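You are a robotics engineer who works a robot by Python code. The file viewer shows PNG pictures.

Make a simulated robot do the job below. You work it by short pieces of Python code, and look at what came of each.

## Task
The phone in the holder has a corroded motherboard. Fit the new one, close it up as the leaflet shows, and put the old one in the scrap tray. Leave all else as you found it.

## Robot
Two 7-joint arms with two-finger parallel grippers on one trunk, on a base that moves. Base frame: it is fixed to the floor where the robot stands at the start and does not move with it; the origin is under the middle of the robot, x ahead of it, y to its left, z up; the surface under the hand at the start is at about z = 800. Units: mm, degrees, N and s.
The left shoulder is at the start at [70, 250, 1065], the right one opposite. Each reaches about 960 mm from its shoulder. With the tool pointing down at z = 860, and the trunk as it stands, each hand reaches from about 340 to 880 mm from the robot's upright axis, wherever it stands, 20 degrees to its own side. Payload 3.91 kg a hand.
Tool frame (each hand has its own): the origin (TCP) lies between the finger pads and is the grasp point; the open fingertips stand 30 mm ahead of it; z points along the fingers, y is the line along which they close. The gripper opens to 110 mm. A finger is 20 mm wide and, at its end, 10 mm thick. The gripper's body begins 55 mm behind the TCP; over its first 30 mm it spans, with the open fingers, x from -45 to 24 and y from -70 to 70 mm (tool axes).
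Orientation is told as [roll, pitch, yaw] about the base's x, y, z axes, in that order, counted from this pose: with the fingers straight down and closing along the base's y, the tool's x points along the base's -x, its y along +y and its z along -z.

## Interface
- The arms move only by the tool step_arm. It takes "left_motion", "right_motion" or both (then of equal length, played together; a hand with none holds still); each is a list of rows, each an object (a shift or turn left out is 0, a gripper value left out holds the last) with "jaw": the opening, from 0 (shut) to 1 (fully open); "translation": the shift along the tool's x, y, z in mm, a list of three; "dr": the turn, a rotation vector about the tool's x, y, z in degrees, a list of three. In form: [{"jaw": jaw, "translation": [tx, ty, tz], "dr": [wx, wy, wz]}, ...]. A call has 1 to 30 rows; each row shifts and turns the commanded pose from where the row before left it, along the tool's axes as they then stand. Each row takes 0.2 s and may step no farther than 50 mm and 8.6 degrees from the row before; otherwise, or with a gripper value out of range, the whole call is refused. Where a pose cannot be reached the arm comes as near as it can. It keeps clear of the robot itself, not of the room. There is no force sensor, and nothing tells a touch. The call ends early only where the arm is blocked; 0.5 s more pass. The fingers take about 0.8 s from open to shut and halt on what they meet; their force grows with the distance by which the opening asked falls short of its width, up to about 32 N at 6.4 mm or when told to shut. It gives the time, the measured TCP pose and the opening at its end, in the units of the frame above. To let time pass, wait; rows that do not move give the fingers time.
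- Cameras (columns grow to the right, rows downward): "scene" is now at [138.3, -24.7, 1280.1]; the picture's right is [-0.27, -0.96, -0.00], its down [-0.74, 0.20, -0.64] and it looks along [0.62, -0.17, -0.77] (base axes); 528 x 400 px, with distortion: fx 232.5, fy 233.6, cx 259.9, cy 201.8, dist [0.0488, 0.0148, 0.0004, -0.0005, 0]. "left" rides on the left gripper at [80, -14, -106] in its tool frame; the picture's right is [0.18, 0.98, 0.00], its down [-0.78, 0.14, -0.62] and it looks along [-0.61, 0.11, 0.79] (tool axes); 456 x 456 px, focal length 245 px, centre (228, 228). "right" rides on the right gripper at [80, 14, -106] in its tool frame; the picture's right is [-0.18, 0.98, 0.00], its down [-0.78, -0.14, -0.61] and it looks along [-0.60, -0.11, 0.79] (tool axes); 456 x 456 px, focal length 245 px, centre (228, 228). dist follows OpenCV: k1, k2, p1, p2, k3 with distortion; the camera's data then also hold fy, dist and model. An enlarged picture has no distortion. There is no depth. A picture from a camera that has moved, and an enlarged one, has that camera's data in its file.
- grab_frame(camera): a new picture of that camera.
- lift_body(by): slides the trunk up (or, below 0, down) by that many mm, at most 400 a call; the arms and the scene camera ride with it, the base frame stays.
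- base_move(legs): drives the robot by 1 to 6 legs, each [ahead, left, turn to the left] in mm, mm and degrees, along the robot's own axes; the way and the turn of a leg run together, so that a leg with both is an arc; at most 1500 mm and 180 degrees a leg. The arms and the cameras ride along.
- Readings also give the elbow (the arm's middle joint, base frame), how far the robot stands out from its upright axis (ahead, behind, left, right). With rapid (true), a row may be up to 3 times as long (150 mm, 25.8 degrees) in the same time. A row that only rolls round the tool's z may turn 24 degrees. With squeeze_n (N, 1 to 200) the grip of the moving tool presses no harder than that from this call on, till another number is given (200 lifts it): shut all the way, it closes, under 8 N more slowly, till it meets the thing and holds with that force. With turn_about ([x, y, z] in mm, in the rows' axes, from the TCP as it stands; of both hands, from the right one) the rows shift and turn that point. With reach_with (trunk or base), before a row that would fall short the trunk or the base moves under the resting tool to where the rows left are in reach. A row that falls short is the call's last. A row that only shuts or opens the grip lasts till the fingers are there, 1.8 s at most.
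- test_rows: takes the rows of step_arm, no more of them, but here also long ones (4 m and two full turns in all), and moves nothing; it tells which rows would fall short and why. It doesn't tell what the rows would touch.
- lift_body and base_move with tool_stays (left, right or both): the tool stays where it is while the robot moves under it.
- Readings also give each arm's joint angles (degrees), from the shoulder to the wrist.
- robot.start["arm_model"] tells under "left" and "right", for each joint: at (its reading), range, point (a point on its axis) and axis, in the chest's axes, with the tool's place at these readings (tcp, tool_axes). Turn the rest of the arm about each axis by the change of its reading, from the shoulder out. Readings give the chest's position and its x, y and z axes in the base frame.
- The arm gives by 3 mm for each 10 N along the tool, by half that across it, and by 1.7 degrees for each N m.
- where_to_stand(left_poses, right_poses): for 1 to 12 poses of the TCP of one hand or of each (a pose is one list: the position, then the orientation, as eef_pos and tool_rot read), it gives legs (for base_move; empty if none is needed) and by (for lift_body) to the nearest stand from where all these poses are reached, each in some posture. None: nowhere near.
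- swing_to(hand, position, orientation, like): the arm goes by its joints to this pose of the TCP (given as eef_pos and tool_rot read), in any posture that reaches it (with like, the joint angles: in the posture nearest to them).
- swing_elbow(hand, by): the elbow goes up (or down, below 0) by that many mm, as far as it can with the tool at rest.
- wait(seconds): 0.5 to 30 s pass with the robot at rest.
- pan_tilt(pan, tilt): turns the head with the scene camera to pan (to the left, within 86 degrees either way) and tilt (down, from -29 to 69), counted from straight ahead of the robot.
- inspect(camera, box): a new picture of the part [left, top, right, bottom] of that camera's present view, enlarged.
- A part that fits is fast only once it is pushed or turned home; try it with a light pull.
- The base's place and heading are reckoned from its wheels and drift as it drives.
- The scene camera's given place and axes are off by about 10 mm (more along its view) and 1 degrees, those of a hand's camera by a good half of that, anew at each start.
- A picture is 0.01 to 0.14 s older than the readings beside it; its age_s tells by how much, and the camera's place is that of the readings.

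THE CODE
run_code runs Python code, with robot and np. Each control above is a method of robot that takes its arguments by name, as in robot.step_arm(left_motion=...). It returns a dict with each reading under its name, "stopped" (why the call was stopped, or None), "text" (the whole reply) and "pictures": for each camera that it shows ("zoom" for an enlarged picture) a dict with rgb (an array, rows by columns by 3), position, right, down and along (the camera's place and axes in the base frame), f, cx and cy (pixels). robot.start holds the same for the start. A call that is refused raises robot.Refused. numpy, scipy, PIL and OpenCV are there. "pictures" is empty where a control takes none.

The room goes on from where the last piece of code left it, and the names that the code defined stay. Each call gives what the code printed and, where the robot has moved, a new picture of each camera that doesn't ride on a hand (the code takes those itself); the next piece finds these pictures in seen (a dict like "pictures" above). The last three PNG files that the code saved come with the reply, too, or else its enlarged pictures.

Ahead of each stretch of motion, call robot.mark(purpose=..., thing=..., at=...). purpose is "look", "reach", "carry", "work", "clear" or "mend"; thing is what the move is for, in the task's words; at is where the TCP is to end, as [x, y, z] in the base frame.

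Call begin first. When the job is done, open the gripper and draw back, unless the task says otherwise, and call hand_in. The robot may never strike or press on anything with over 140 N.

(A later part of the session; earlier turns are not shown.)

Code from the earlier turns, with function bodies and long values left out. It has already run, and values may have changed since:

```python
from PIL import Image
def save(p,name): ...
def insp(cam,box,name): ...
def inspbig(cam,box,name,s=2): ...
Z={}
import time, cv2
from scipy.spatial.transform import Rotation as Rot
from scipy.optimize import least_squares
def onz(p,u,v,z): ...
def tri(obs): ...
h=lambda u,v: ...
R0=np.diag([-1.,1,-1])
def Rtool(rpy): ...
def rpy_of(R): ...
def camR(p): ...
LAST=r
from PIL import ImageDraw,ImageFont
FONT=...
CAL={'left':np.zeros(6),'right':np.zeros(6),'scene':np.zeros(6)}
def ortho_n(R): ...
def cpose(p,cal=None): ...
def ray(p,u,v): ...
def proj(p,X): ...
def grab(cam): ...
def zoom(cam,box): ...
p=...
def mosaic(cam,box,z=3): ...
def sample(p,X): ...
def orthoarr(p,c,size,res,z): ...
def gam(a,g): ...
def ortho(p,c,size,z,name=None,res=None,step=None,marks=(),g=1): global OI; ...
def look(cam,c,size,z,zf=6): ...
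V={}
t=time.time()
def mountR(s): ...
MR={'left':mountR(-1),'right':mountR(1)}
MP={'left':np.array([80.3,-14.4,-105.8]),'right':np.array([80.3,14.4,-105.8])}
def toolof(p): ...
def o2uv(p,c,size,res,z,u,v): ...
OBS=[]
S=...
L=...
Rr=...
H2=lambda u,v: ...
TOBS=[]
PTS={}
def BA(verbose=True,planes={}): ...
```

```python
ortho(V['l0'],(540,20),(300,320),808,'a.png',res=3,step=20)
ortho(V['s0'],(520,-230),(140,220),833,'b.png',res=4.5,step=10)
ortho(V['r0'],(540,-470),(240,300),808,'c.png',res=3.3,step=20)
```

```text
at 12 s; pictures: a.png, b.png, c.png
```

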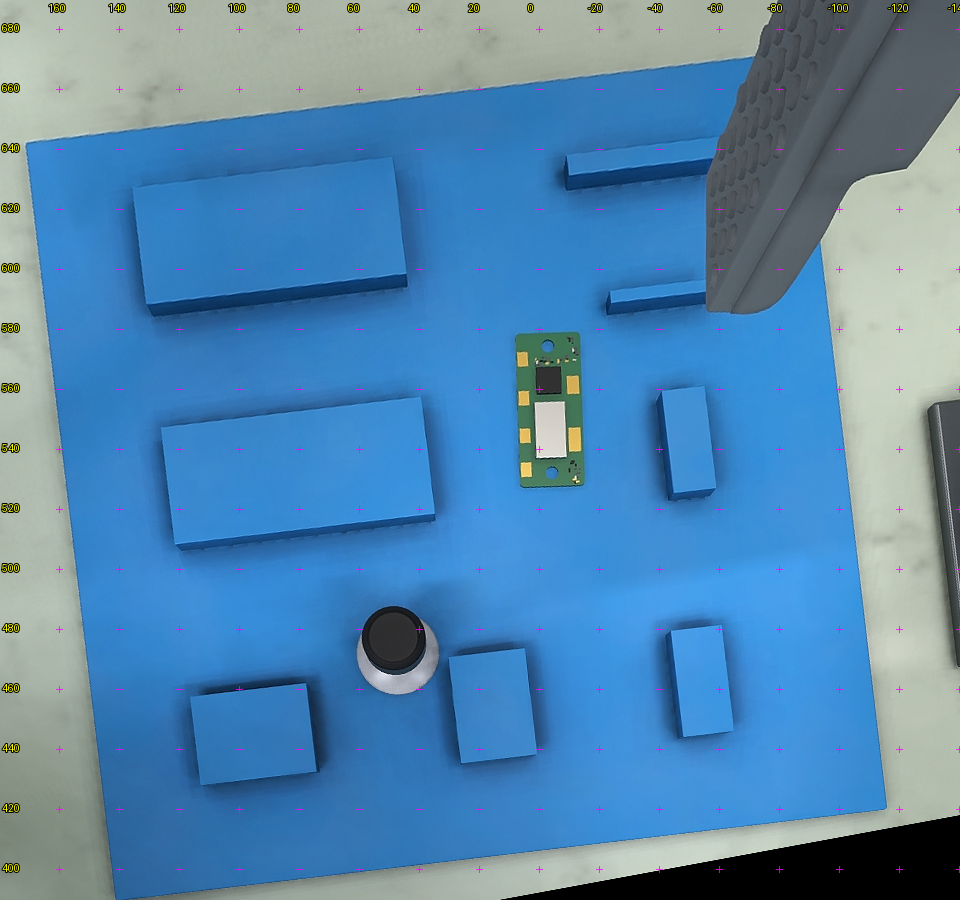

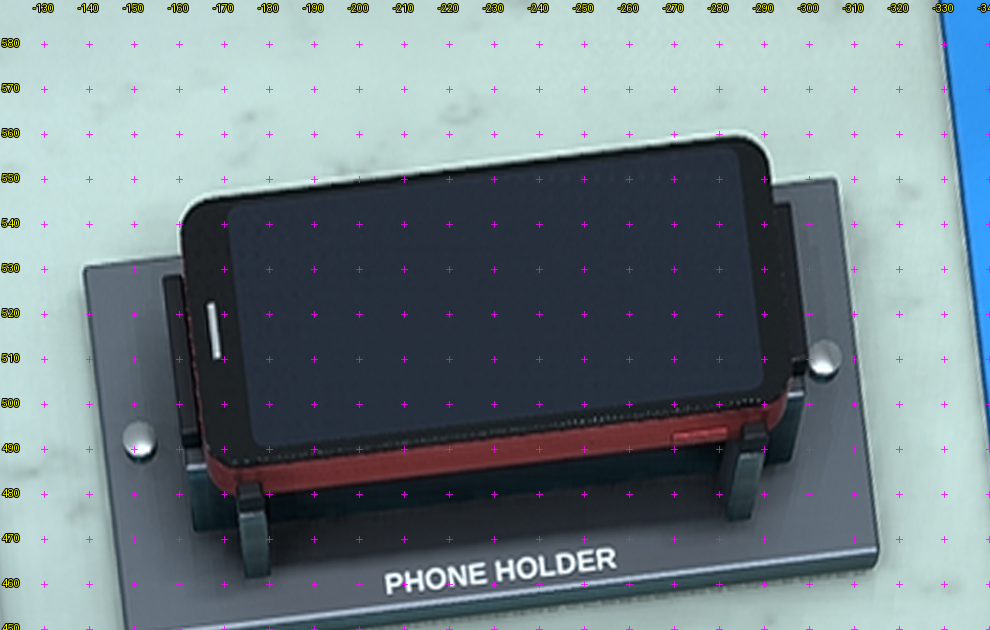

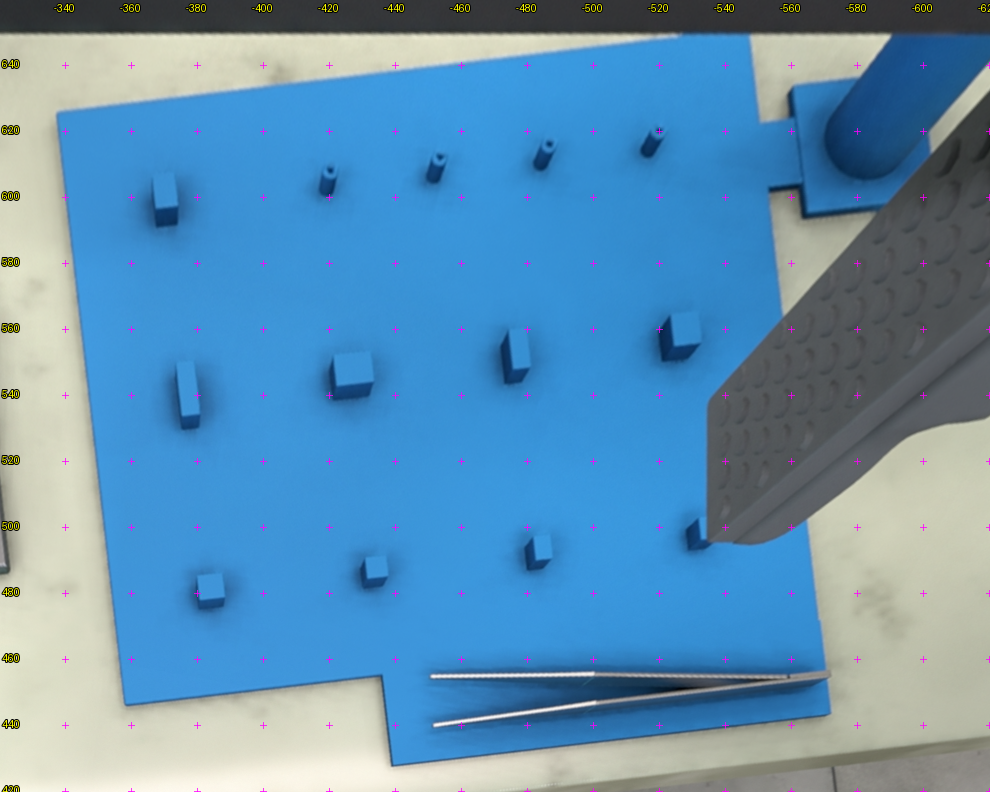

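```python
from scipy.spatial.transform import Slerp
YAW=6.55
def Rz(a): return Rot.from_euler('z',a,degrees=True).as_matrix()
def Rd(yaw=0,pitch=0,roll=0):
    "tool down, in the work frame: yaw rel. to phone axes"
    return Rz(YAW)@Rot.from_euler('xyz',[roll,pitch,0],degrees=True).as_matrix()@Rz(yaw)@R0
def pose(hand): return toolof(grab(hand))
JAW={'left':110.,'right':110.}
CMD={hd:pose(hd) for hd in('left','right')}
LOG=[]
def plan(start,jaw0,wps,smooth=True):
    """wps: list of dict(p,R,jaw,v,w) -> list of (p,R,jaw) per 0.2 s row"""
    P=[np.array(start[0],float)];Rs=[start[1]];J=[jaw0];T=[0.]
    for w in wps:
        p=np.array(w.get('p',P[-1]),float);R=w.get('R',Rs[-1]);j=w.get('jaw',J[-1])
        ang=np.degrees(Rot.from_matrix(Rs[-1].T@R).magnitude())
        dt=max(np.linalg.norm(p-P[-1])/w.get('v',170),ang/w.get('w',34),w.get('t',0.02))
        P.append(p);Rs.append(R);J.append(j);T.append(T[-1]+dt)
    n=int(np.ceil(T[-1]/.2-1e-6));T=np.array(T)*(n*.2/T[-1]);P=np.array(P)
    sl=Slerp(T,Rot.from_matrix(np.array(Rs)))
    out=[]
    sm=smooth and n>=4
    for i in range(1,n+1+(1 if sm else 0)):
        ts=np.clip(i*.2-(np.linspace(0,.2,9) if sm else np.zeros(1)),0,T[-1])
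        p=np.array([np.interp(ts,T,P[:,k]).mean() for k in range(3)])
        out.append((p,sl(min(ts.mean(),T[-1])).as_matrix(),float(np.interp(ts.mean(),T,J))))
    return out
def rows_of(start,pl):
    p0,Ra=start;rows=[]
    for p,R,j in pl:
        rows.append({'jaw':float(np.clip(j/110,0,1)),'translation':(Ra.T@(p-p0)).tolist(),'dr':Rot.from_matrix(Ra.T@R).as_rotvec(degrees=True).tolist()});p0,Ra=p,R
    return rows
def report(hd):
    p,R=pose(hd);e=Rot.from_matrix(R@CMD[hd][1].T).as_rotvec(degrees=True)
    print(hd,'at',p,'rpy',rpy_of(R),'err',p-CMD[hd][0],e,'| read-cam',np.array(LAST[hd+'_eef_pos'])-p,'w',LAST[hd+'_width'],'q',LAST[hd+'_joint angles'])
    LOG.append((hd,p,R,CMD[hd],LAST[hd+'_eef_pos'],LAST[hd+'_tool_rot']))
    return p,R
def move(left=None,right=None,quiet=False,test=False,**kw):
    global LAST
    W={k:v for k,v in(('left',left),('right',right)) if v}
    PL={k:plan(CMD[k],JAW[k],v) for k,v in W.items()}
    n=max(len(v) for v in PL.values())
    for k in PL: PL[k]+= [PL[k][-1]]*(n-len(PL[k]))
    RW={k:rows_of(CMD[k],v) for k,v in PL.items()}
    if test:
        for a in [0]:
            print(robot.test_rows(**{k+'_motion':v[:30] for k,v in RW.items()})['text'],n)
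        return
    for a in range(0,n,30):
        r=robot.step_arm(**{k+'_motion':v[a:a+30] for k,v in RW.items()},**kw);LAST=r
        e=min(a+30,n)-1
        for k in PL: CMD[k]=PL[k][e][:2];JAW[k]=PL[k][e][2]
        if r['stopped']:
            print('STOPPED',r['stopped']);print(r['text'])
            for k in PL: CMD[k]=pose(k)
            raise RuntimeError('stopped')
    if not quiet:
        for k in PL: report(k)
    return r
robot.mark(purpose="reach",thing="suction cup",at=[472.5,47.4,847])
r=move(left=[dict(p=[472.5,47.4,895],R=Rd(),jaw=50)])
print(r['text'],r['pictures'].keys())
V['l1']=mosaic('left',[0,0,456,300],4)
Image.fromarray(V['l1']['rgb']).resize((1094,720)).save('a.png')
```

```text
left at [471.36  47.63 897.39] rpy [ 0.01 -0.06  6.49] err [-1.14  0.23  2.39] [ 0.02 -0.06 -0.06] | read-cam [ 0.64 -0.23  1.11] w 50.0 q [80.8, 57.1, -74.8, 123.9, 89.7, -98.9, 72.6]
time_s: 13.6
left_eef_pos: [472.0, 47.4, 898.5]
left_tool_rot: [0.0, 0.0, 6.3]
left_width: 50.0
left_joint angles: [80.8, 57.1, -74.8, 123.9, 89.7, -98.9, 72.6]
left_elbow: [304.1, 372.7, 1031.0]
right_eef_pos: [429.4, -388.2, 1002.7]
right_tool_rot: [0.0, 0.1, -0.1]
right_width: 110.2
right_joint angles: [82.6, 43.8, -58.0, 126.1, -78.0, 114.7, -96.6]
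right_elbow: [366.8, -718.2, 1035.1]
left joints allow a turn about the tool's z of: [240.0, -100.0]
trunk travel left (down, up): [-498.0, 442.0]
robot x, y, heading: [0.7, -202.3, -0.2]
stands out: [523.0, 290.0, 651.0, 596.0]
chest position: [1.6, -202.1, 1063.3]
chest axes: [[1.0, -0.0029, -0.0035], [0.0029, 1.0, -0.0003], [0.0035, 0.0003, 1.0]]
head pan, tilt: [-0.1, 49.9] dict_keys([])
at 14 s; pictures: scene, a.png
```

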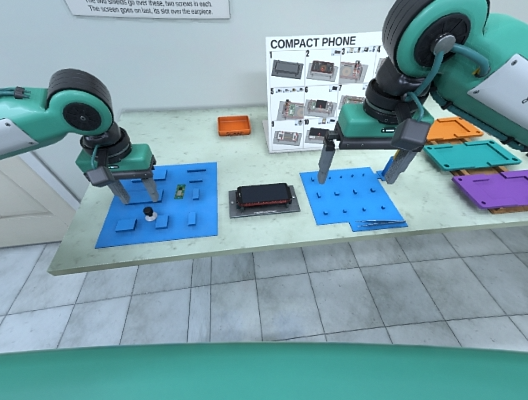

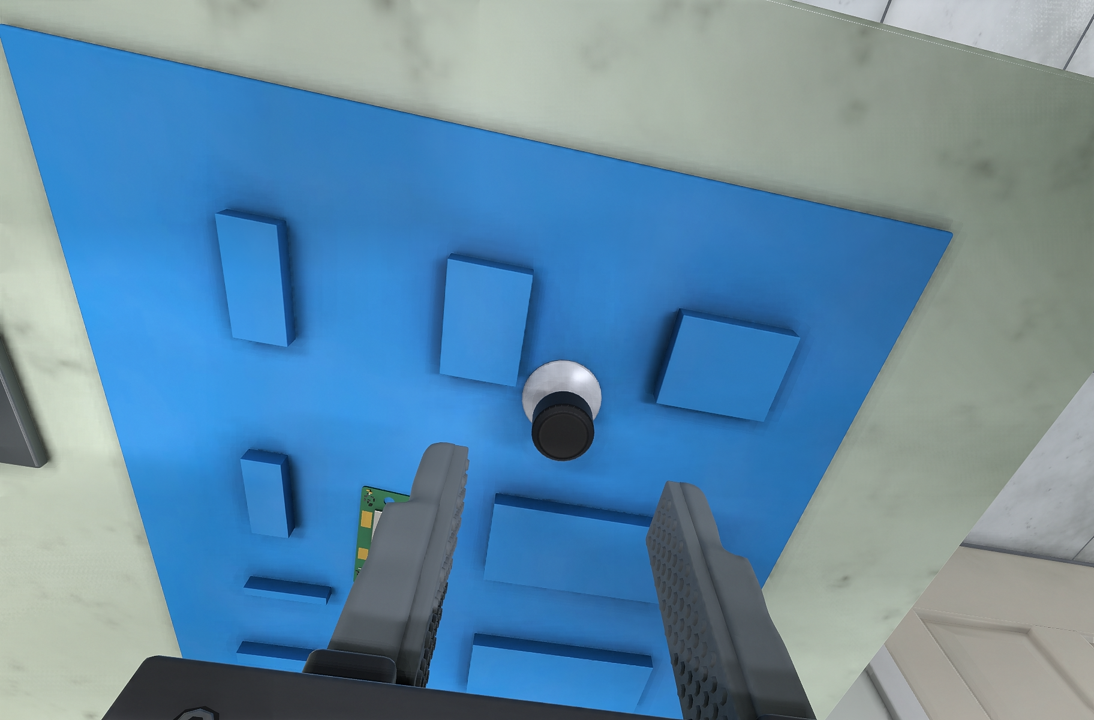

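```python
ZT=799.
def cpose(p,cal=None):
    c=(cal or CAL)[p['cam']]
    if '_R' not in p: p['_R']=ortho_n(camR(p))
    R=p['_R'];o=np.array(p['position'])+R@c[:3];R=R@Rot.from_rotvec(np.radians(c[3:])).as_matrix()
    d=p.get('delta')
    if d is not None: o=o+d[:3];R=Rot.from_rotvec(np.radians(d[3:])).as_matrix()@R
    return o,R
def backz(p,uv,z):
    o,R=cpose(p);uv=np.asarray(uv,float)
    d=np.concatenate([(uv-[p['cx'],p['cy']])/p['f'],np.ones(uv.shape[:-1]+(1,))],-1)@R.T
    return o+d*((z-o[2])/d[...,2:])
def tablemask(a):
    a=a.astype(int);mx=a.max(2);mn=a.min(2)
    return ((mn>120)&(mx-mn<45)&(a[...,1]>=mx-2)&(a[...,1]-mn>7)).astype(np.uint8)
TC,TS,TR=(580,-220),(460,860),2.0
def tabprep(p):
    a=orthoarr(p,TC,TS,TR,ZT);m=tablemask(a)
    xs=TC[0]+TS[0]/2-(np.arange(a.shape[0])+.5)/TR;ys=TC[1]+TS[1]/2-(np.arange(a.shape[1])+.5)/TR
    edge=xs[:,None]*np.cos(np.radians(YAW))+ys[None,:]*np.sin(np.radians(YAW))
    m[edge<372]=0
    m=cv2.morphologyEx(m,cv2.MORPH_CLOSE,np.ones((5,5)))
    m=cv2.erode(m,np.ones((21,21)))
    g=np.log(a.astype(np.float32).mean(2)+5);g=cv2.GaussianBlur(g,(0,0),1.5)-cv2.GaussianBlur(g,(0,0),6)
    return g,m
TM=[]
def tabmatch(ka,kb,hw=26,sr=8,maxn=60):
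    pa,pb=V[ka],V[kb];ga,ma=tabprep(pa);gb,mb=tabprep(pb);m=cv2.erode(ma&mb,np.ones((2*hw+1,2*hw+1)))
    out=[]
    for i in range(hw+sr,m.shape[0]-hw-sr,24):
        for j in range(hw+sr,m.shape[1]-hw-sr,24):
            if not m[i,j]: continue
            t=ga[i-hw:i+hw+1,j-hw:j+hw+1]
            if t.std()<0.006: continue
            c=cv2.matchTemplate(gb[i-hw-sr:i+hw+sr+1,j-hw-sr:j+hw+sr+1],t,cv2.TM_CCOEFF_NORMED)
            a,b=np.unravel_index(c.argmax(),c.shape)
            if c.max()<.9 or min(a,b)==0 or max(a,b)==2*sr: continue
            w=c[a-1:a+2,b-1:b+2];g=np.array([w[2,1]-w[0,1],w[1,2]-w[1,0]])/2
            Hs=np.array([[w[2,1]+w[0,1]-2*w[1,1],(w[2,2]+w[0,0]-w[0,2]-w[2,0])/4],[0,w[1,2]+w[1,0]-2*w[1,1]]]);Hs[1,0]=Hs[0,1]
            if np.linalg.eigvalsh(-Hs)[0]<.015: continue
            dd=np.array([a-sr,b-sr])-np.linalg.solve(Hs,g)
            X=np.array([TC[0]+TS[0]/2-(i+.5)/TR,TC[1]+TS[1]/2-(j+.5)/TR,ZT]);Y=X-np.array([*dd,0])/TR
            out.append((c.max(),proj(pa,X),proj(pb,Y),Y-X))
    out.sort(key=lambda o:-o[0]);out=out[:maxn]
    if len(out)>=2:
        TM[:]=[t for t in TM if (t[0],t[1])!=(ka,kb)]
        TM.append((ka,kb,np.array([o[1] for o in out]),np.array([o[2] for o in out])))
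        D=np.array([o[3][:2] for o in out]);print(ka,kb,len(out),D.mean(0),D.std(0))
    else: print(ka,kb,'none')
V['s1']=mosaic('scene',[50,100,440,280],5)
for a,b in(('l0','l1'),('s0','l0'),('s1','l1'),('s0','r0'),('s0','s1'),('l0','r0')): tabmatch(a,b)
ortho(V['l1'],(500,30),(220,280),808,'a.png',res=3.5,step=20)
```

```text
l0 l1 2 [-0.82  1.51] [0.03 0.01]
s0 l0 60 [-0.11  0.44] [0.22 0.21]
s1 l1 8 [-0.55  1.84] [0.05 0.09]
s0 r0 18 [0.27 0.17] [0.32 0.41]
s0 s1 60 [ 0.04 -0.04] [0.05 0.05]
l0 r0 none
at 14 s; pictures: a.png
```

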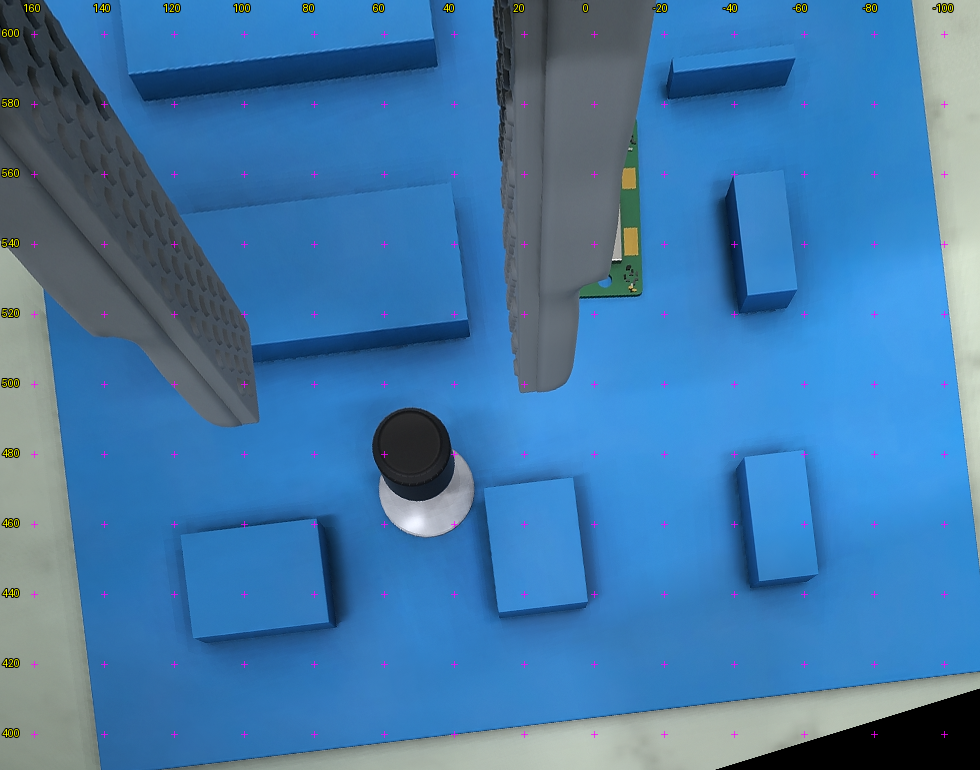

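```python
print(V['s0']['position'],V['s1']['position'])
def edge(p,A,B,w=1.2,sign=0,ch=None,trim=.12,sig=.12):
    """refine the image of horizontal 3D segment A-B; returns two points on it (at same z) and strength"""
    A=np.array(A,float);B=np.array(B,float);t=(B-A)/np.linalg.norm(B-A);n=np.cross([0,0,1],t)
    s=np.linspace(trim,1-trim,40);st=.04;o=np.arange(-w-.4,w+.4001,st)
    X=A+s[:,None,None]*(B-A)+o[None,:,None]*n
    a=sample(p,X).astype(np.float32)
    a=a.mean(2) if ch is None else a@np.array(ch,np.float32)
    a=cv2.GaussianBlur(a,(0,0),sigmaX=sig/st,sigmaY=.01);g=np.gradient(a,axis=1)/st
    g=np.abs(g) if sign==0 else g*sign
    offs=[];ss=[];strg=[]
    for k in range(4):
        gg=g[k*10:k*10+10].mean(0);i=gg[10:-10].argmax()+10
        den=gg[i-1]-2*gg[i]+gg[i+1];offs.append(o[i]-(st*.5*(gg[i+1]-gg[i-1])/den if den<0 else 0));ss.append(s[k*10:k*10+10].mean());strg.append(gg[i])
    c=np.polyfit(ss,offs,1);res=np.abs(np.polyval(c,ss)-offs).max()
    return A+n*c[1],B+n*(c[0]+c[1]),min(strg),res
def inter(a,b):
    M=np.stack([(a[1]-a[0])[:2],-(b[1]-b[0])[:2]],1);s=np.linalg.solve(M,(b[0]-a[0])[:2]);return a[0]+s[0]*(a[1]-a[0])
def quad(p,C,w=1.2,sign=0,ch=None,it=2,**kw):
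    C=[np.array(c,float) for c in C]
    for _ in range(it):
        E=[edge(p,C[i],C[(i+1)%4],w,sign,ch,**kw) for i in range(4)]
        C=[inter(E[i-1],E[i]) for i in range(4)];w=min(w,.5)
    return np.array(C),max(e[3] for e in E),min(e[2] for e in E)
def fromortho(c,size,res,z,uvs): return [[c[0]+size[0]/2-(v+.5)/res,c[1]+size[1]/2-(u+.5)/res,z] for u,v in uvs]
B0={'bat':[(191,697),(306,683),(316,771),(200,785)],'sh1':[(449,657),(525,648),(536,754),(461,763)],'sh2':[(671,631),(722,625),(733,731),(682,737)],'mb':[(662,391),(704,386),(716,488),(673,493)],'scr':[(162,428),(421,397),(435,514),(175,544)],'frm':[(133,187),(392,157),(406,274),(146,304)]}
B1={'bat':[(181,534),(317,519),(329,622),(193,638)],'sh1':[(485,488),(572,477),(587,602),(499,612)],'sh2':[(744,457),(804,451),(818,574),(758,581)],'mb':[(733,176),(783,170),(796,290),(747,295)]}
for k,B,a in(('l0',B0,((540,20),(300,320),3,808)),('l1',B1,((500,30),(220,280),3.5,808))):
    for n,uvs in B.items():
        C,e,s=quad(V[k],fromortho(*a,uvs),.7);print(k,n,C.mean(0),round(e,2),round(s))
        for i in range(4): OBS.append((V[k],'B'+n+str(i),proj(V[k],C[i]),.7))
def BA(verbose=True,sp=.02,sr=.005):
    global ZT,FG
    names=sorted({o[1] for o in OBS});idx={n:i for i,n in enumerate(names)}
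    for n in names:
        if n not in PTS:
            ob=[(o[0],*o[2]) for o in OBS if o[1]==n];PTS[n]=tri(ob)[0] if len(ob)>1 and n[0]!='B' else onz(*ob[0],808)
    keys=[k for k in V if any(o[0] is V[k] for o in OBS) or any(k in t[:2] for t in TM)]
    G=[(V[k],np.array([idx[o[1]] for o in OBS if o[0] is V[k]],int),np.array([o[2] for o in OBS if o[0] is V[k]]),np.array([o[3] for o in OBS if o[0] is V[k]])) for k in keys]
    nk=len(keys);iLM=[idx[n] for n in names if n[:2] in('LM','RM')];iB=[idx[n] for n in names if n[0]=='B']
    TP=[toolof(t[1]) for t in TOBS]
    x0=np.concatenate([CAL['left'],CAL['right'],CAL['scene'],FG,[ZT]]+[V[k].get('delta',np.zeros(6)) for k in keys]+[PTS[n] for n in names])
    parts={}
    def f(x):
        CAL['left'],CAL['right'],CAL['scene']=x[:6],x[6:12],x[12:18];fg=x[18:21];zt=x[21];D=x[22:22+6*nk].reshape(-1,6);P=x[22+6*nk:].reshape(-1,3)
        for k,d in zip(keys,D): V[k]['delta']=d
        parts['prior']=np.concatenate([x[:3]/6,x[3:6]/.6,x[6:9]/6,x[9:12]/.6,x[12:15]/12,x[15:18]/1,(fg-[10,55.3,30])/[.5,.5,.3],(D/[sp,sp,sp,sr,sr,sr]).ravel()])
        parts['pts']=np.concatenate([((proj(p,P[ii])-uv)/s[:,None]).ravel() for p,ii,uv,s in G if len(ii)])
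        parts['fing']=np.concatenate([(proj(p,o+R@(fg*[a,b,1]))-uv)/(s if p['cam']!='scene' else 3) for (p,tp,a,b,uv,s),(o,R) in zip(TOBS,TP)])
        parts['tab']=np.concatenate([(backz(V[a],ua,zt)-backz(V[b],ub,zt))[:,:2].ravel()/.15 for a,b,ua,ub in TM])
        parts['pl']=np.concatenate([(P[iLM,2]-P[iLM,2].mean())/.4,(P[iB,2]-P[iB,2].mean())/.1])
        return np.concatenate(list(parts.values()))
    s=least_squares(f,x0,loss='soft_l1',x_scale='jac',max_nfev=30);f(s.x);ZT=s.x[21];FG=s.x[18:21]
    P=s.x[22+6*nk:].reshape(-1,3)
    for n in names: PTS[n]=P[idx[n]]
    sd=np.sqrt(np.diag(np.linalg.pinv(s.jac.T@s.jac)))
    print(CAL,FG,'ZT',ZT,'mat',P[iLM,2].mean(),'blocks',P[iB,2].mean(),'cost',s.cost,{k:round(np.sqrt((v**2).mean()),2) for k,v in parts.items()});print('sd',sd[:22])
    if verbose: print({k:V[k]['delta'] for k in keys})
FG=np.array([9.75,55.7,30])
BA()
BA(sp=.5,sr=.06)
```

```text
[ 141.  -202.4 1278.1] [ 140.8 -202.3 1279.1]
l0 bat [445.31  95.56 808.  ] 0.01 123
l0 sh1 [454.76  15.73 808.  ] 0.06 139
l0 sh2 [463.03 -54.14 808.  ] 0.01 128
l0 mb [543.49 -49.69 808.  ] 0.07 62
l0 scr [533.15  80.71 808.  ] 0.04 119
l0 frm [613.11  90.21 808.  ] 0.02 46
l1 bat [444.74  97.21 808.  ] 0.01 89
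l1 sh1 [454.3   16.92 808.  ] 0.01 120
l1 sh2 [462.68 -53.27 808.  ] 0.02 100
l1 mb [543.54 -48.72 808.  ] 0.01 36
{'left': array([-4.55, -3.79, -2.72,  0.56,  0.06, -0.52]), 'right': array([ 6.09,  6.28, -0.51, -0.24, -0.12, -0.25]), 'scene': array([ 8.01, 11.03, -5.8 , -0.31,  0.6 , -0.31])} [ 9.97 56.81 30.03] ZT 803.0098700258411 mat 805.6193464244612 blocks 813.8489811371984 cost 113.97049708001755 {'prior': np.float64(4.3), 'pts': np.float64(0.24), 'fing': np.float64(1.75), 'tab': np.float64(0.52), 'pl': np.float64(0.03)}
sd [0.33 0.28 1.27 0.05 0.05 0.04 0.28 0.35 1.19 0.07 0.06 0.04 0.64 0.41 1.16 0.03 0.04 0.03 0.12 0.46 0.3  1.18]
{'s0': array([ 0.01, -0.  , -0.  , -0.  , -0.  , -0.  ]), 'l0': array([-0.03,  0.55,  0.  ,  0.01,  0.01,  0.02]), 'r0': array([-0., -0., -0., -0.,  0., -0.]), 'l1': array([ 0.04, -0.2 ,  0.  , -0.01, -0.01, -0.02]), 's1': array([-0.,  0.,  0.,  0.,  0.,  0.])}
{'left': array([-3.85, -4.84,  1.69,  0.35, -0.04, -0.45]), 'right': array([ 5.97,  5.5 ,  2.15, -0.42, -0.11, -0.14]), 'scene': array([ 7.99, 13.12, -3.31, -0.19,  0.69, -0.23])} [ 9.74 55.63 29.99] ZT 799.0294252094945 mat 801.3679775742736 blocks 809.7737891329883 cost 25.449517374982207 {'prior': np.float64(0.61), 'pts': np.float64(0.15), 'fing': np.float64(0.43), 'tab': np.float64(0.31), 'pl': np.float64(0.02)}
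sd [0.21 0.3  1.14 0.07 0.06 0.06 0.31 0.36 1.15 0.09 0.1  0.06 0.77 0.55 1.02 0.05 0.06 0.06 0.1  0.4  0.3  1.36]
{'s0': array([ 0.13,  0.17, -0.02,  0.02, -0.01,  0.02]), 'l0': array([-0.25,  0.63,  0.61, -0.01,  0.02,  0.03]), 'r0': array([-0.34, -0.49, -0.83, -0.01,  0.02, -0.02]), 'l1': array([ 0.31, -0.66,  0.06,  0.01, -0.03, -0.03]), 's1': array([ 0.13,  0.21,  0.01,  0.02, -0.01,  0.02])}
at 14 s; pictures: none, as the robot has not moved
```

```python
def sheet(ims,name,cols=None):
    ims=[i if isinstance(i,Image.Image) else Image.fromarray(i) for i in ims];cols=cols or len(ims)
    w=max(i.width for i in ims);hh=max(i.height for i in ims);rows=(len(ims)+cols-1)//cols
    S=Image.new('RGB',(w*cols+2*(cols-1),hh*rows+2*(rows-1)))
    for k,i in enumerate(ims): S.paste(i,((k%cols)*(w+2),(k//cols)*(hh+2)))
    S.save(name)
def circ(c,r): return [[c[0]+r*np.cos(a),c[1]+r*np.sin(a)] for a in np.linspace(0,6.2832,40)]
sheet([ortho(V[k],(472,47),(40,40),z,res=8,g=.6) for z in (829,802) for k in('l0','l1','s1')],'a.png',3)
```

```text
at 14 s; pictures: a.png
```

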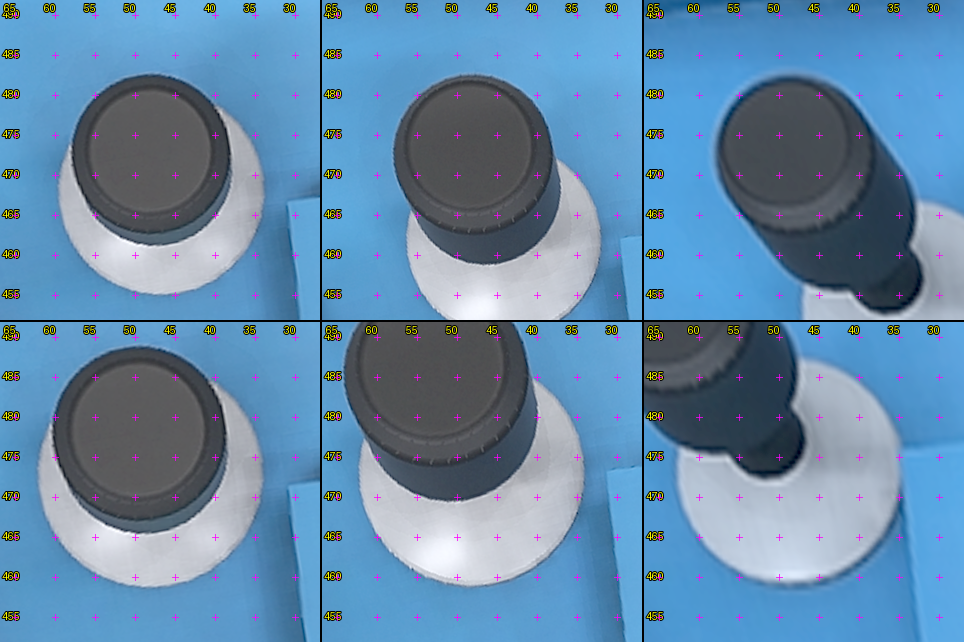

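```python
DEL={'left':V['l1']['delta'][:3].copy(),'right':V['r0']['delta'][:3].copy()}
def sync(hd):
    p,R=pose(hd);CMD[hd]=(p+DEL[hd],R)
def report(hd):
    p,R=pose(hd);e=Rot.from_matrix(R@CMD[hd][1].T).as_rotvec(degrees=True)
    print(hd,'at',p+DEL[hd],'rpy',rpy_of(R),'err',p+DEL[hd]-CMD[hd][0],e,'| read-cam',np.array(LAST[hd+'_eef_pos'])-p,'w',LAST[hd+'_width'],'q',np.round(LAST[hd+'_joint angles']).astype(int).tolist())
    LOG.append((hd,p,R,CMD[hd],LAST[hd+'_eef_pos'],LAST[hd+'_tool_rot']))
    return p+DEL[hd],R
def grip(hd,w,**kw):
    global LAST
    LAST=robot.step_arm(**{hd+'_motion':[{'jaw':w/110}]},**kw);JAW[hd]=w
    if LAST['stopped']: print('STOPPED',LAST['stopped'])
    report(hd)
sync('left')
move(left=[dict(p=[473,48.2,847],R=Rd(),jaw=34,v=90)])
grip('left',0)
def big(p,name,s=2,g=1):
    im=Image.fromarray(gam(p['rgb'],g));im=im.resize((int(im.width*s),int(im.height*s)),Image.LANCZOS)
    if name: im.save(name)
    return im
V['l2']=mosaic('left',[0,0,456,300],3)
p=zoom('left',[170,120,300,250]);a=big(p,None,1.3)
q=look('scene',(473,48),(70,70),820);sheet([a,big(q,None,1.3)],'a.png')
```

```text
left at [473.09  48.38 844.6 ] rpy [ 0.08 -0.02  6.49] err [ 0.09  0.18 -2.4 ] [ 0.08 -0.01 -0.06] | read-cam [ 0.32 -0.14  1.35] w 34.1 q [76, 58, -77, 124, 84, -94, 71]
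left at [472.71  48.36 844.95] rpy [0.07 0.02 6.5 ] err [-0.29  0.16 -2.05] [ 0.07  0.03 -0.05] | read-cam [ 0.4  -0.22  1.31] w 18.5 q [76, 58, -77, 124, 84, -94, 71]
at 15 s; pictures: scene, a.png
```

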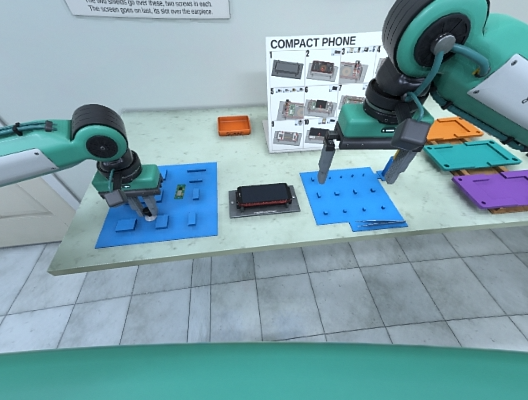

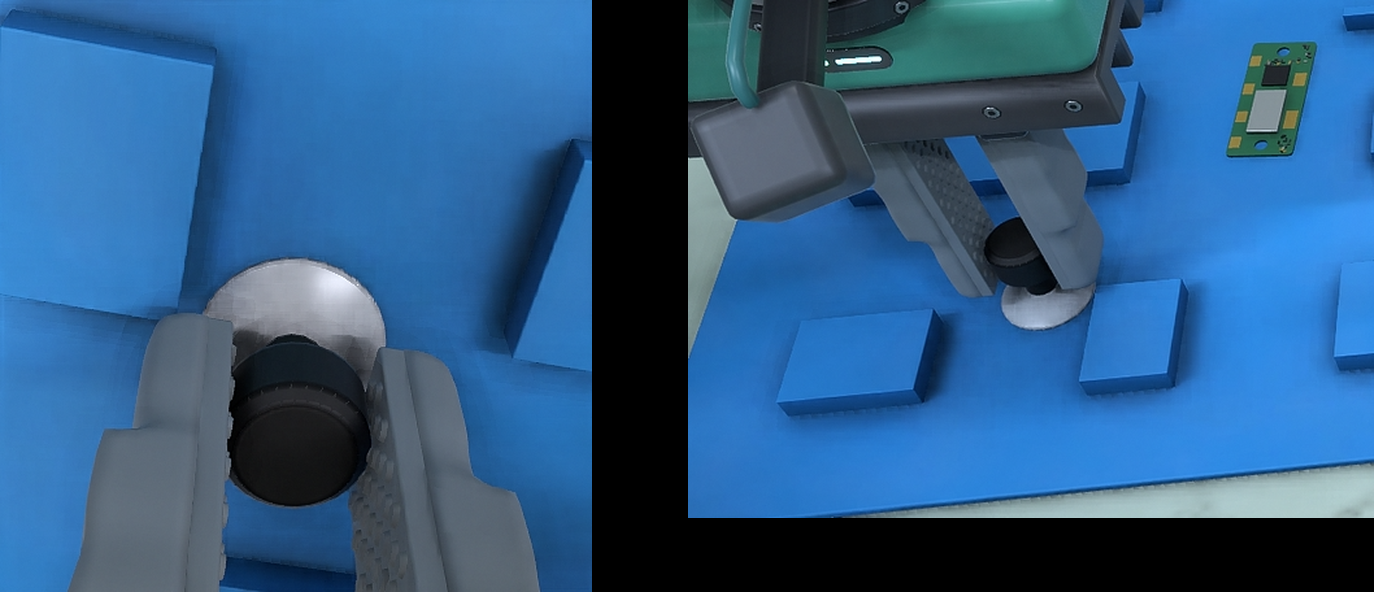

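```python
CMD['left']=(CMD['left'][0]-[0,0,2.2],CMD['left'][1])
robot.mark(purpose="carry",thing="suction cup",at=[523,-228,877])
move(left=[dict(p=[473,45,880],v=90),dict(p=[482,0,905]),dict(p=[523,-228,905])])
V['l3']=mosaic('left',[0,0,456,300],5)
report('left')
V['s3']=mosaic('scene',[150,120,370,250],6)
ortho(V['l3'],(510,-228),(140,220),833,'a.png',res=4.5,step=10,g=.7)
for a,b in(('s0','l3'),('r0','l3'),('s3','l3'),('s0','s3'),('l0','l3')): tabmatch(a,b)
```

```text
left at [ 523.62 -226.23  906.71] rpy [0.03 0.04 6.42] err [0.62 1.77 1.71] [ 0.02  0.04 -0.13] | read-cam [-1.01 -2.23 -0.45] w 18.5 q [85, 16, -79, 100, 87, -100, 90]
left at [ 523.62 -226.23  906.71] rpy [0.03 0.04 6.42] err [0.62 1.77 1.71] [ 0.02  0.04 -0.13] | read-cam [-1.01 -2.23 -0.45] w 18.5 q [85, 16, -79, 100, 87, -100, 90]
s0 l3 15 [1.52 0.9 ] [0.34 0.17]
r0 l3 10 [1.37 0.93] [0.35 0.18]
s3 l3 14 [1.8  1.29] [0.3  0.21]
s0 s3 60 [-0.45 -0.53] [0.1  0.11]
l0 l3 none
at 19 s; pictures: scene, a.png
```

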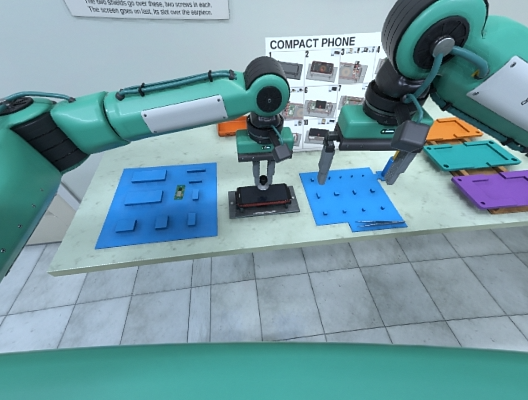

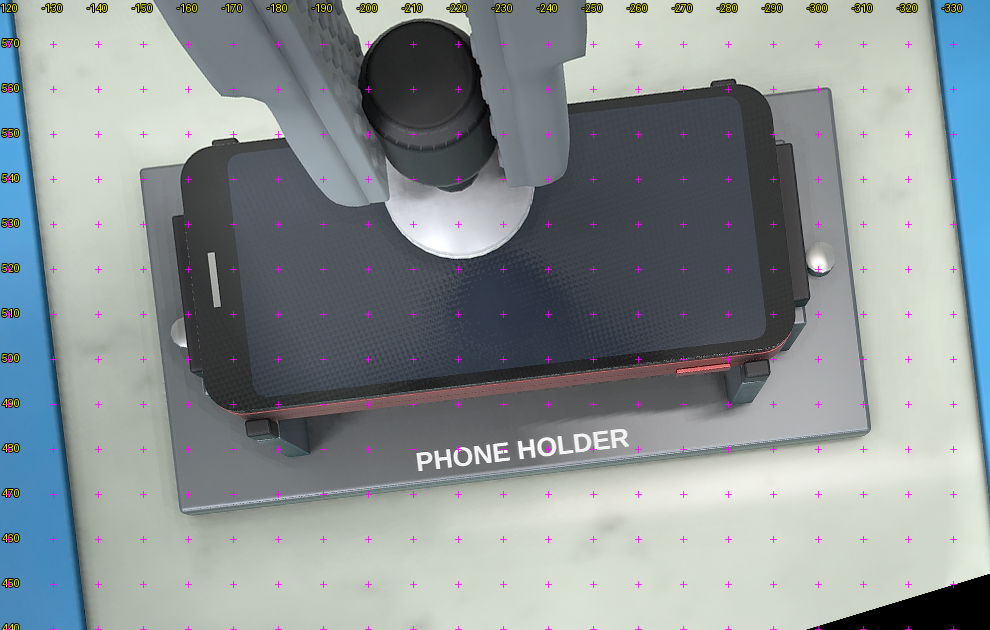

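```python
A3=((510,-228),(140,220),4.5,833)
disp=fromortho(*A3,[(226,156),(738,95),(767,337),(254,398)])
ear=fromortho(*A3,[(208,253),(214,252),(220,306),(214,307)])
V['l3']['delta']=np.array([-1.5,-.9,0,0,0,0.])
disp=np.array(disp)+[-1.5,-.9,0];ear=np.array(ear)+[-1.5,-.9,0]
def edgeq(p,C,spans,w=1.,sign=0,ch=None):
    C=[np.array(c,float) for c in C]
    for it in range(2):
        E=[]
        for i in range(4):
            a,b=C[i],C[(i+1)%4];s0,s1=spans[i]
            E.append(edge(p,a+s0*(b-a),a+s1*(b-a),w,sign,ch,trim=0))
        C=[inter(E[i-1],E[i]) for i in range(4)];w=.4
    return np.array(C),[round(e[3],2) for e in E],[round(e[2]) for e in E]
bl=[-1,0,1]
for k,sp in (('s0',[(.1,.9)]*4),('l3',[(.65,.95),(.1,.9),(.05,.95),(.1,.9)])):
    C,e,s=edgeq(V[k],disp,sp,1.2,0,bl);print(k,C,e,s)
    for i in range(4): OBS.append((V[k],'disp%d'%i,proj(V[k],C[i]),.7))
for k in('s0','l3','l0','r0','s3'):
    C,e,s=quad(V[k],ear,.7);print(k,C.mean(0),e,s)
    a=orthoarr(V[k],ear.mean(0),(18,8),10,833).mean(2);a=np.clip(a-np.median(a)-25,0,None);a[:,:15]=0;a[:,-15:]=0
    ii,jj=np.indices(a.shape);c=ear.mean(0)+[9-((ii*a).sum()/a.sum()+.5)/10,4-((jj*a).sum()/a.sum()+.5)/10,0];print(c)
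    OBS[:]=[o for o in OBS if not(o[0] is V[k] and o[1]=='ear')];OBS.append((V[k],'ear',proj(V[k],c),.7))
def pmatch(pa,pb,X,size,res=8,sr=3,hp=True):
    a=orthoarr(pa,X,size,res,X[2]).mean(2).astype(np.float32);b=orthoarr(pb,X,(size[0]+2*sr,size[1]+2*sr),res,X[2]).mean(2).astype(np.float32)
    a=cv2.GaussianBlur(a,(0,0),1.5);b=cv2.GaussianBlur(b,(0,0),1.5)
    c=cv2.matchTemplate(b,a,cv2.TM_CCOEFF_NORMED);i,j=np.unravel_index(c.argmax(),c.shape)
    if min(i,j)==0 or i==c.shape[0]-1 or j==c.shape[1]-1: return np.array(X,float),0
    di=.5*(c[i-1,j]-c[i+1,j])/(c[i-1,j]-2*c[i,j]+c[i+1,j]);dj=.5*(c[i,j-1]-c[i,j+1])/(c[i,j-1]-2*c[i,j]+c[i,j+1])
    return np.array(X,float)-np.array([i+di-sr*res,j+dj-sr*res,0])/res,c.max()
for n,uv in(('txtA',(450,457)),('txtB',(595,440))):
    X=fromortho(*A3,[uv])[0];X=np.array(X)+[-1.5,-.9,0];X=onz(V['l3'],*proj(V['l3'],X),803.5)
    OBS.append((V['l3'],n,proj(V['l3'],X),.5))
    for k in('s0','s3','r0'):
        Y,c=pmatch(V['l3'],V[k],X,(9,20));print(n,k,Y-X,c)
        if c>.8: OBS.append((V[k],n,proj(V[k],Y),.5))
BA(sp=.8,sr=.08)
print({n:PTS[n] for n in PTS if n[:2] in('di','ea','tx','sc')})
```

```text
s0 [[ 544.21 -169.52  833.  ]
 [ 558.   -283.13  833.  ]
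 [ 504.15 -289.42  833.  ]
 [ 490.24 -176.04  833.  ]] [np.float64(0.12), np.float64(0.09), np.float64(0.1), np.float64(0.03)] [7, 10, 9, 10]
l3 [[ 543.98 -169.03  833.  ]
 [ 557.52 -283.16  833.  ]
 [ 503.45 -289.56  833.  ]
 [ 489.95 -175.44  833.  ]] [np.float64(0.03), np.float64(0.02), np.float64(0.01), np.float64(0.02)] [11, 20, 20, 18]
s0 [ 516.63 -167.    833.  ] 0.06013632405316463 137.15488
[ 516.65 -167.05  833.  ]
l3 [ 516.32 -166.51  833.  ] 0.024870456828037305 347.21445
[ 516.53 -166.48  833.  ]
l0 [ 516.6  -166.74  833.  ] 0.5195315015856178 46.814087
[ 516.47 -167.55  833.  ]
r0 [ 516.45 -166.77  833.  ] 0.05387083641905341 151.4861
[ 516.36 -166.79  833.  ]
s3 [ 516.43 -166.65  833.  ] 0.053597876175772455 79.82732
[ 516.38 -167.42  833.  ]
txtA s0 [ 1.25 -0.52  0.  ] 0.97419184
txtA s3 [ 0.92 -0.89  0.  ] 0.97956353
txtA r0 [0.61 0.37 0.  ] 0.9603575
txtB s0 [ 1.22 -0.26  0.  ] 0.95631284
txtB s3 [ 0.9  -0.63  0.  ] 0.9668445
txtB r0 [0.6  0.61 0.  ] 0.952704
{'left': array([-3.89, -4.9 ,  1.61,  0.33, -0.03, -0.46]), 'right': array([ 5.9 ,  5.5 ,  1.99, -0.43, -0.08, -0.13]), 'scene': array([ 8.04, 13.19, -3.44, -0.18,  0.69, -0.23])} [ 9.75 55.67 30.  ] ZT 799.2672467346563 mat 801.5894834805945 blocks 809.9428993390014 cost 48.86613048935114 {'prior': np.float64(0.51), 'pts': np.float64(0.17), 'fing': np.float64(0.4), 'tab': np.float64(0.42), 'pl': np.float64(0.02)}
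sd [0.22 0.29 1.16 0.07 0.07 0.06 0.34 0.38 1.16 0.1  0.11 0.07 0.82 0.6  1.06 0.05 0.07 0.07 0.1  0.4  0.3  1.41]
{'s0': array([ 0.22,  0.33,  0.03,  0.02, -0.01,  0.03]), 'l0': array([-0.17,  0.78,  0.77, -0.01,  0.01,  0.03]), 'r0': array([-0.28, -0.49, -0.75, -0.01,  0.01, -0.02]), 'l1': array([ 0.4 , -0.53,  0.19,  0.01, -0.03, -0.03]), 's1': array([ 0.22,  0.37,  0.06,  0.02, -0.01,  0.03]), 'l3': array([-0.95, -0.74, -0.36, -0.01,  0.02,  0.01]), 's3': array([ 0.27,  0.2 ,  0.05,  0.03, -0.02,  0.02])}
{'ear': array([ 516.37, -166.98,  833.81]), 'scL': array([ 513.72, -146.73,  808.06]), 'scR': array([ 532.52, -308.19,  807.53]), 'disp0': array([ 543.76, -169.46,  833.77]), 'disp1': array([ 556.58, -282.7 ,  834.77]), 'disp2': array([ 503.35, -289.13,  834.26]), 'disp3': array([ 490.09, -175.82,  833.7 ]), 'txtA': array([ 482.64, -213.45,  805.52]), 'txtB': array([ 487.01, -250.67,  805.53])}
at 19 s; pictures: none, as the robot has not moved
```

```python
YAW=6.7;W0=np.array([523.3,-227.7,0.])
def Wp(a,b,z): return W0+Rz(YAW)@np.array([a,b,z],float)
def toW(X): return (np.asarray(X)-W0)@Rz(YAW)
DEL['left']=V['l3']['delta'][:3].copy();sync('left')
robot.mark(purpose="work",thing="suction cup on the screen",at=[523,-228,874])
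move(left=[dict(p=Wp(0,0,882),R=Rd(),v=70),dict(p=Wp(0,0,874),v=15),dict(t=.3)])
def views(c,size,name,cams=('left','scene'),s=1.2,g=.8,zf=6):
    ims=[]
    for cam in cams:
        gp=grab(cam)
        uv=proj(gp,[[c[0]+a*size[0]/2,c[1]+b*size[1]/2,c[2]+d*size[2]/2] for a in(-1,1) for b in(-1,1) for d in (-1,1)])
        lo=uv.min(0);hi=uv.max(0);W,H=(528,400) if cam=='scene' else (456,456)
        lo=np.clip(lo,0,[W-20,H-20]);hi=np.clip(hi,20,[W,H])
        ims.append(big(zoom(cam,[*lo,*hi]),None,s,g))
    sheet(ims,name)
views(Wp(0,0,840),(70,140,20),'a.png')
```

```text
left at [ 522.29 -229.18  875.89] rpy [-0.12  0.09  6.94] err [-1.01 -1.48  1.89] [-0.13  0.07  0.24] | read-cam [ 1.26 -0.16  1.75] w 18.5 q [83, 15, -81, 100, 84, -98, 90]
at 20 s; pictures: scene, a.png
```

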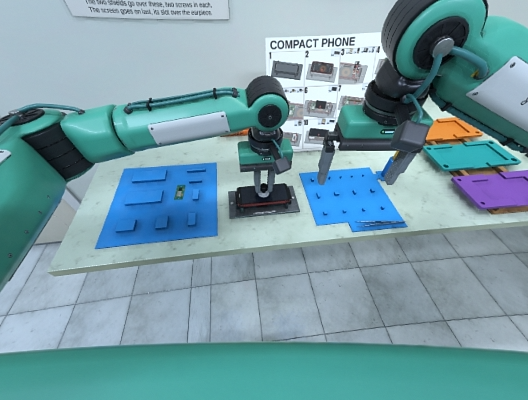

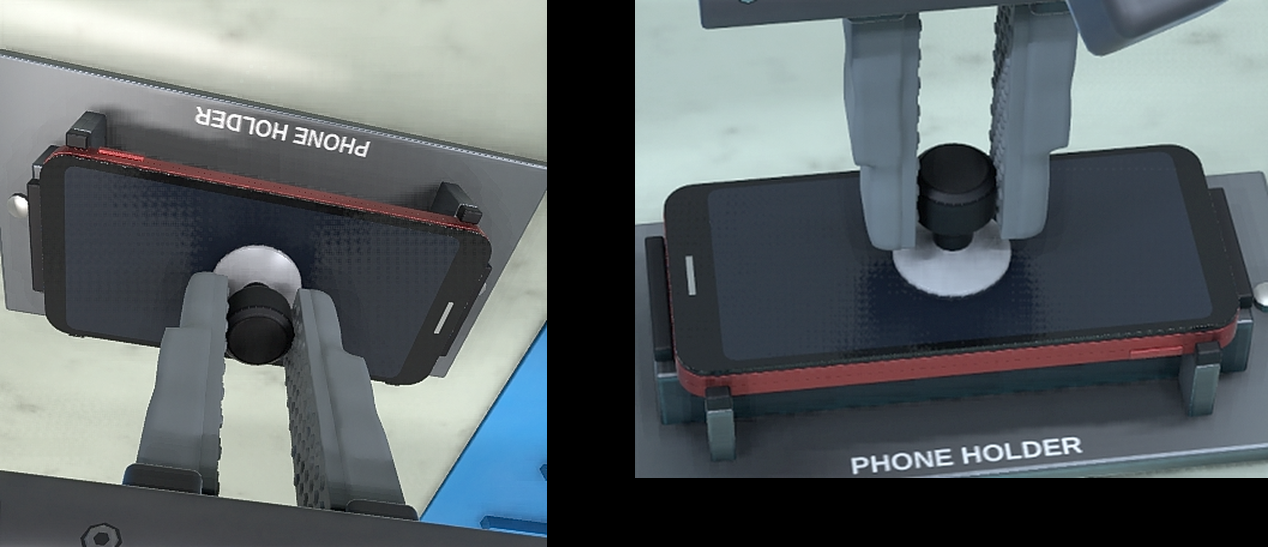

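```python
V['l4']=mosaic('left',[60,60,400,300],4)
robot.mark(purpose="work",thing="screen",at=[523,-228,886])
move(left=[dict(p=Wp(0,0,886),v=12)])
views(Wp(0,0,840),(70,140,20),'a.png')
```

```text
left at [ 523.32 -229.53  885.17] rpy [0.13 0.15 6.94] err [ 0.02 -1.83 -0.83] [0.11 0.16 0.24] | read-cam [-1.47  0.49  0.37] w 18.5 q [83, 15, -80, 100, 85, -99, 90]
at 22 s; pictures: scene, a.png
```

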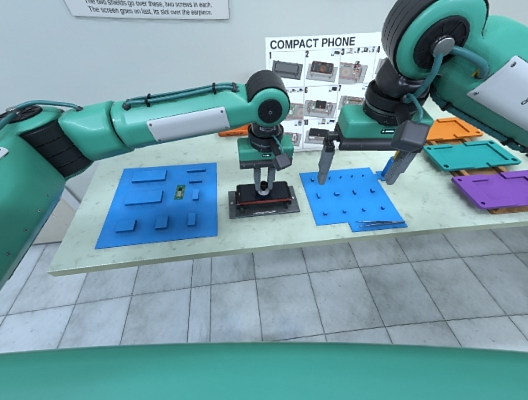

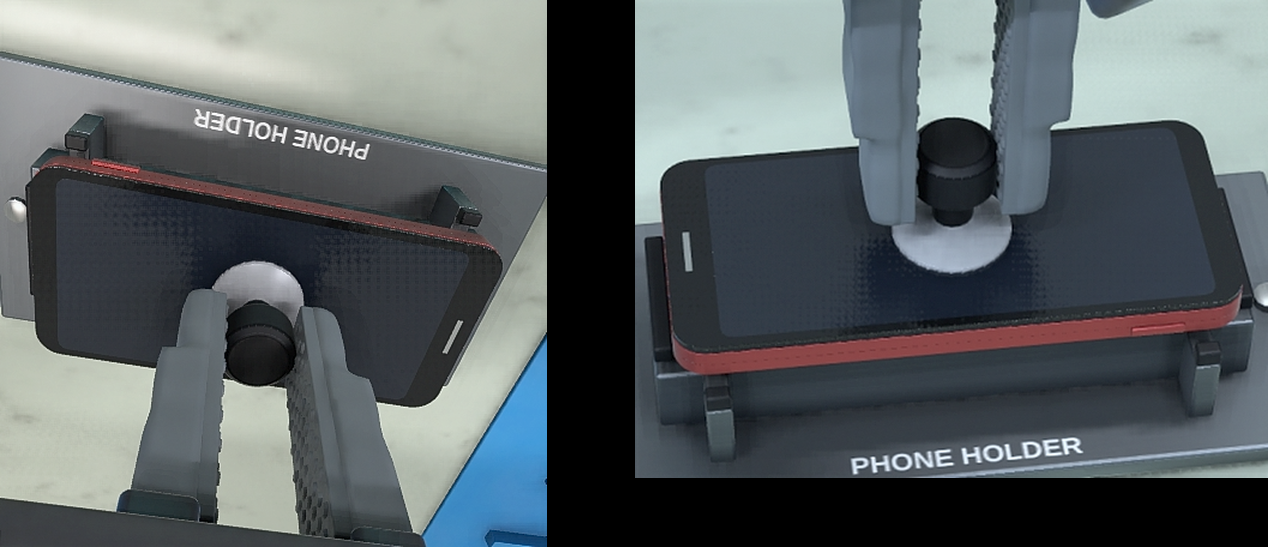

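```python
def zat(cam,X,half,zf=None):
    gp=grab(cam);uv=proj(gp,X);o,R=cpose(gp);hp=half*gp['f']/((np.asarray(X)-o)@R[:,2])
    W,H=(528,400) if cam=='scene' else (456,456)
    hp=max(hp,12);hx=hp*W/H
    u=np.clip(uv[0],hx,W-hx);v=np.clip(uv[1],hp,H-hp)
    return zoom(cam,[u-hx,v-hp,u+hx,v+hp])
ims=[big(zat('left',Wp(-28,b,838),14),None,1.1,.6) for b in(60,-58)]+[big(zat('right',Wp(-28,b,838),20),None,1.1,.6) for b in(60,-58)]
sheet(ims,'a.png',2)
sheet([big(zat('scene',Wp(-28,b,838),20),None,1.2,.6) for b in(60,-58)],'b.png')
```

```text
at 22 s; pictures: a.png, b.png
```

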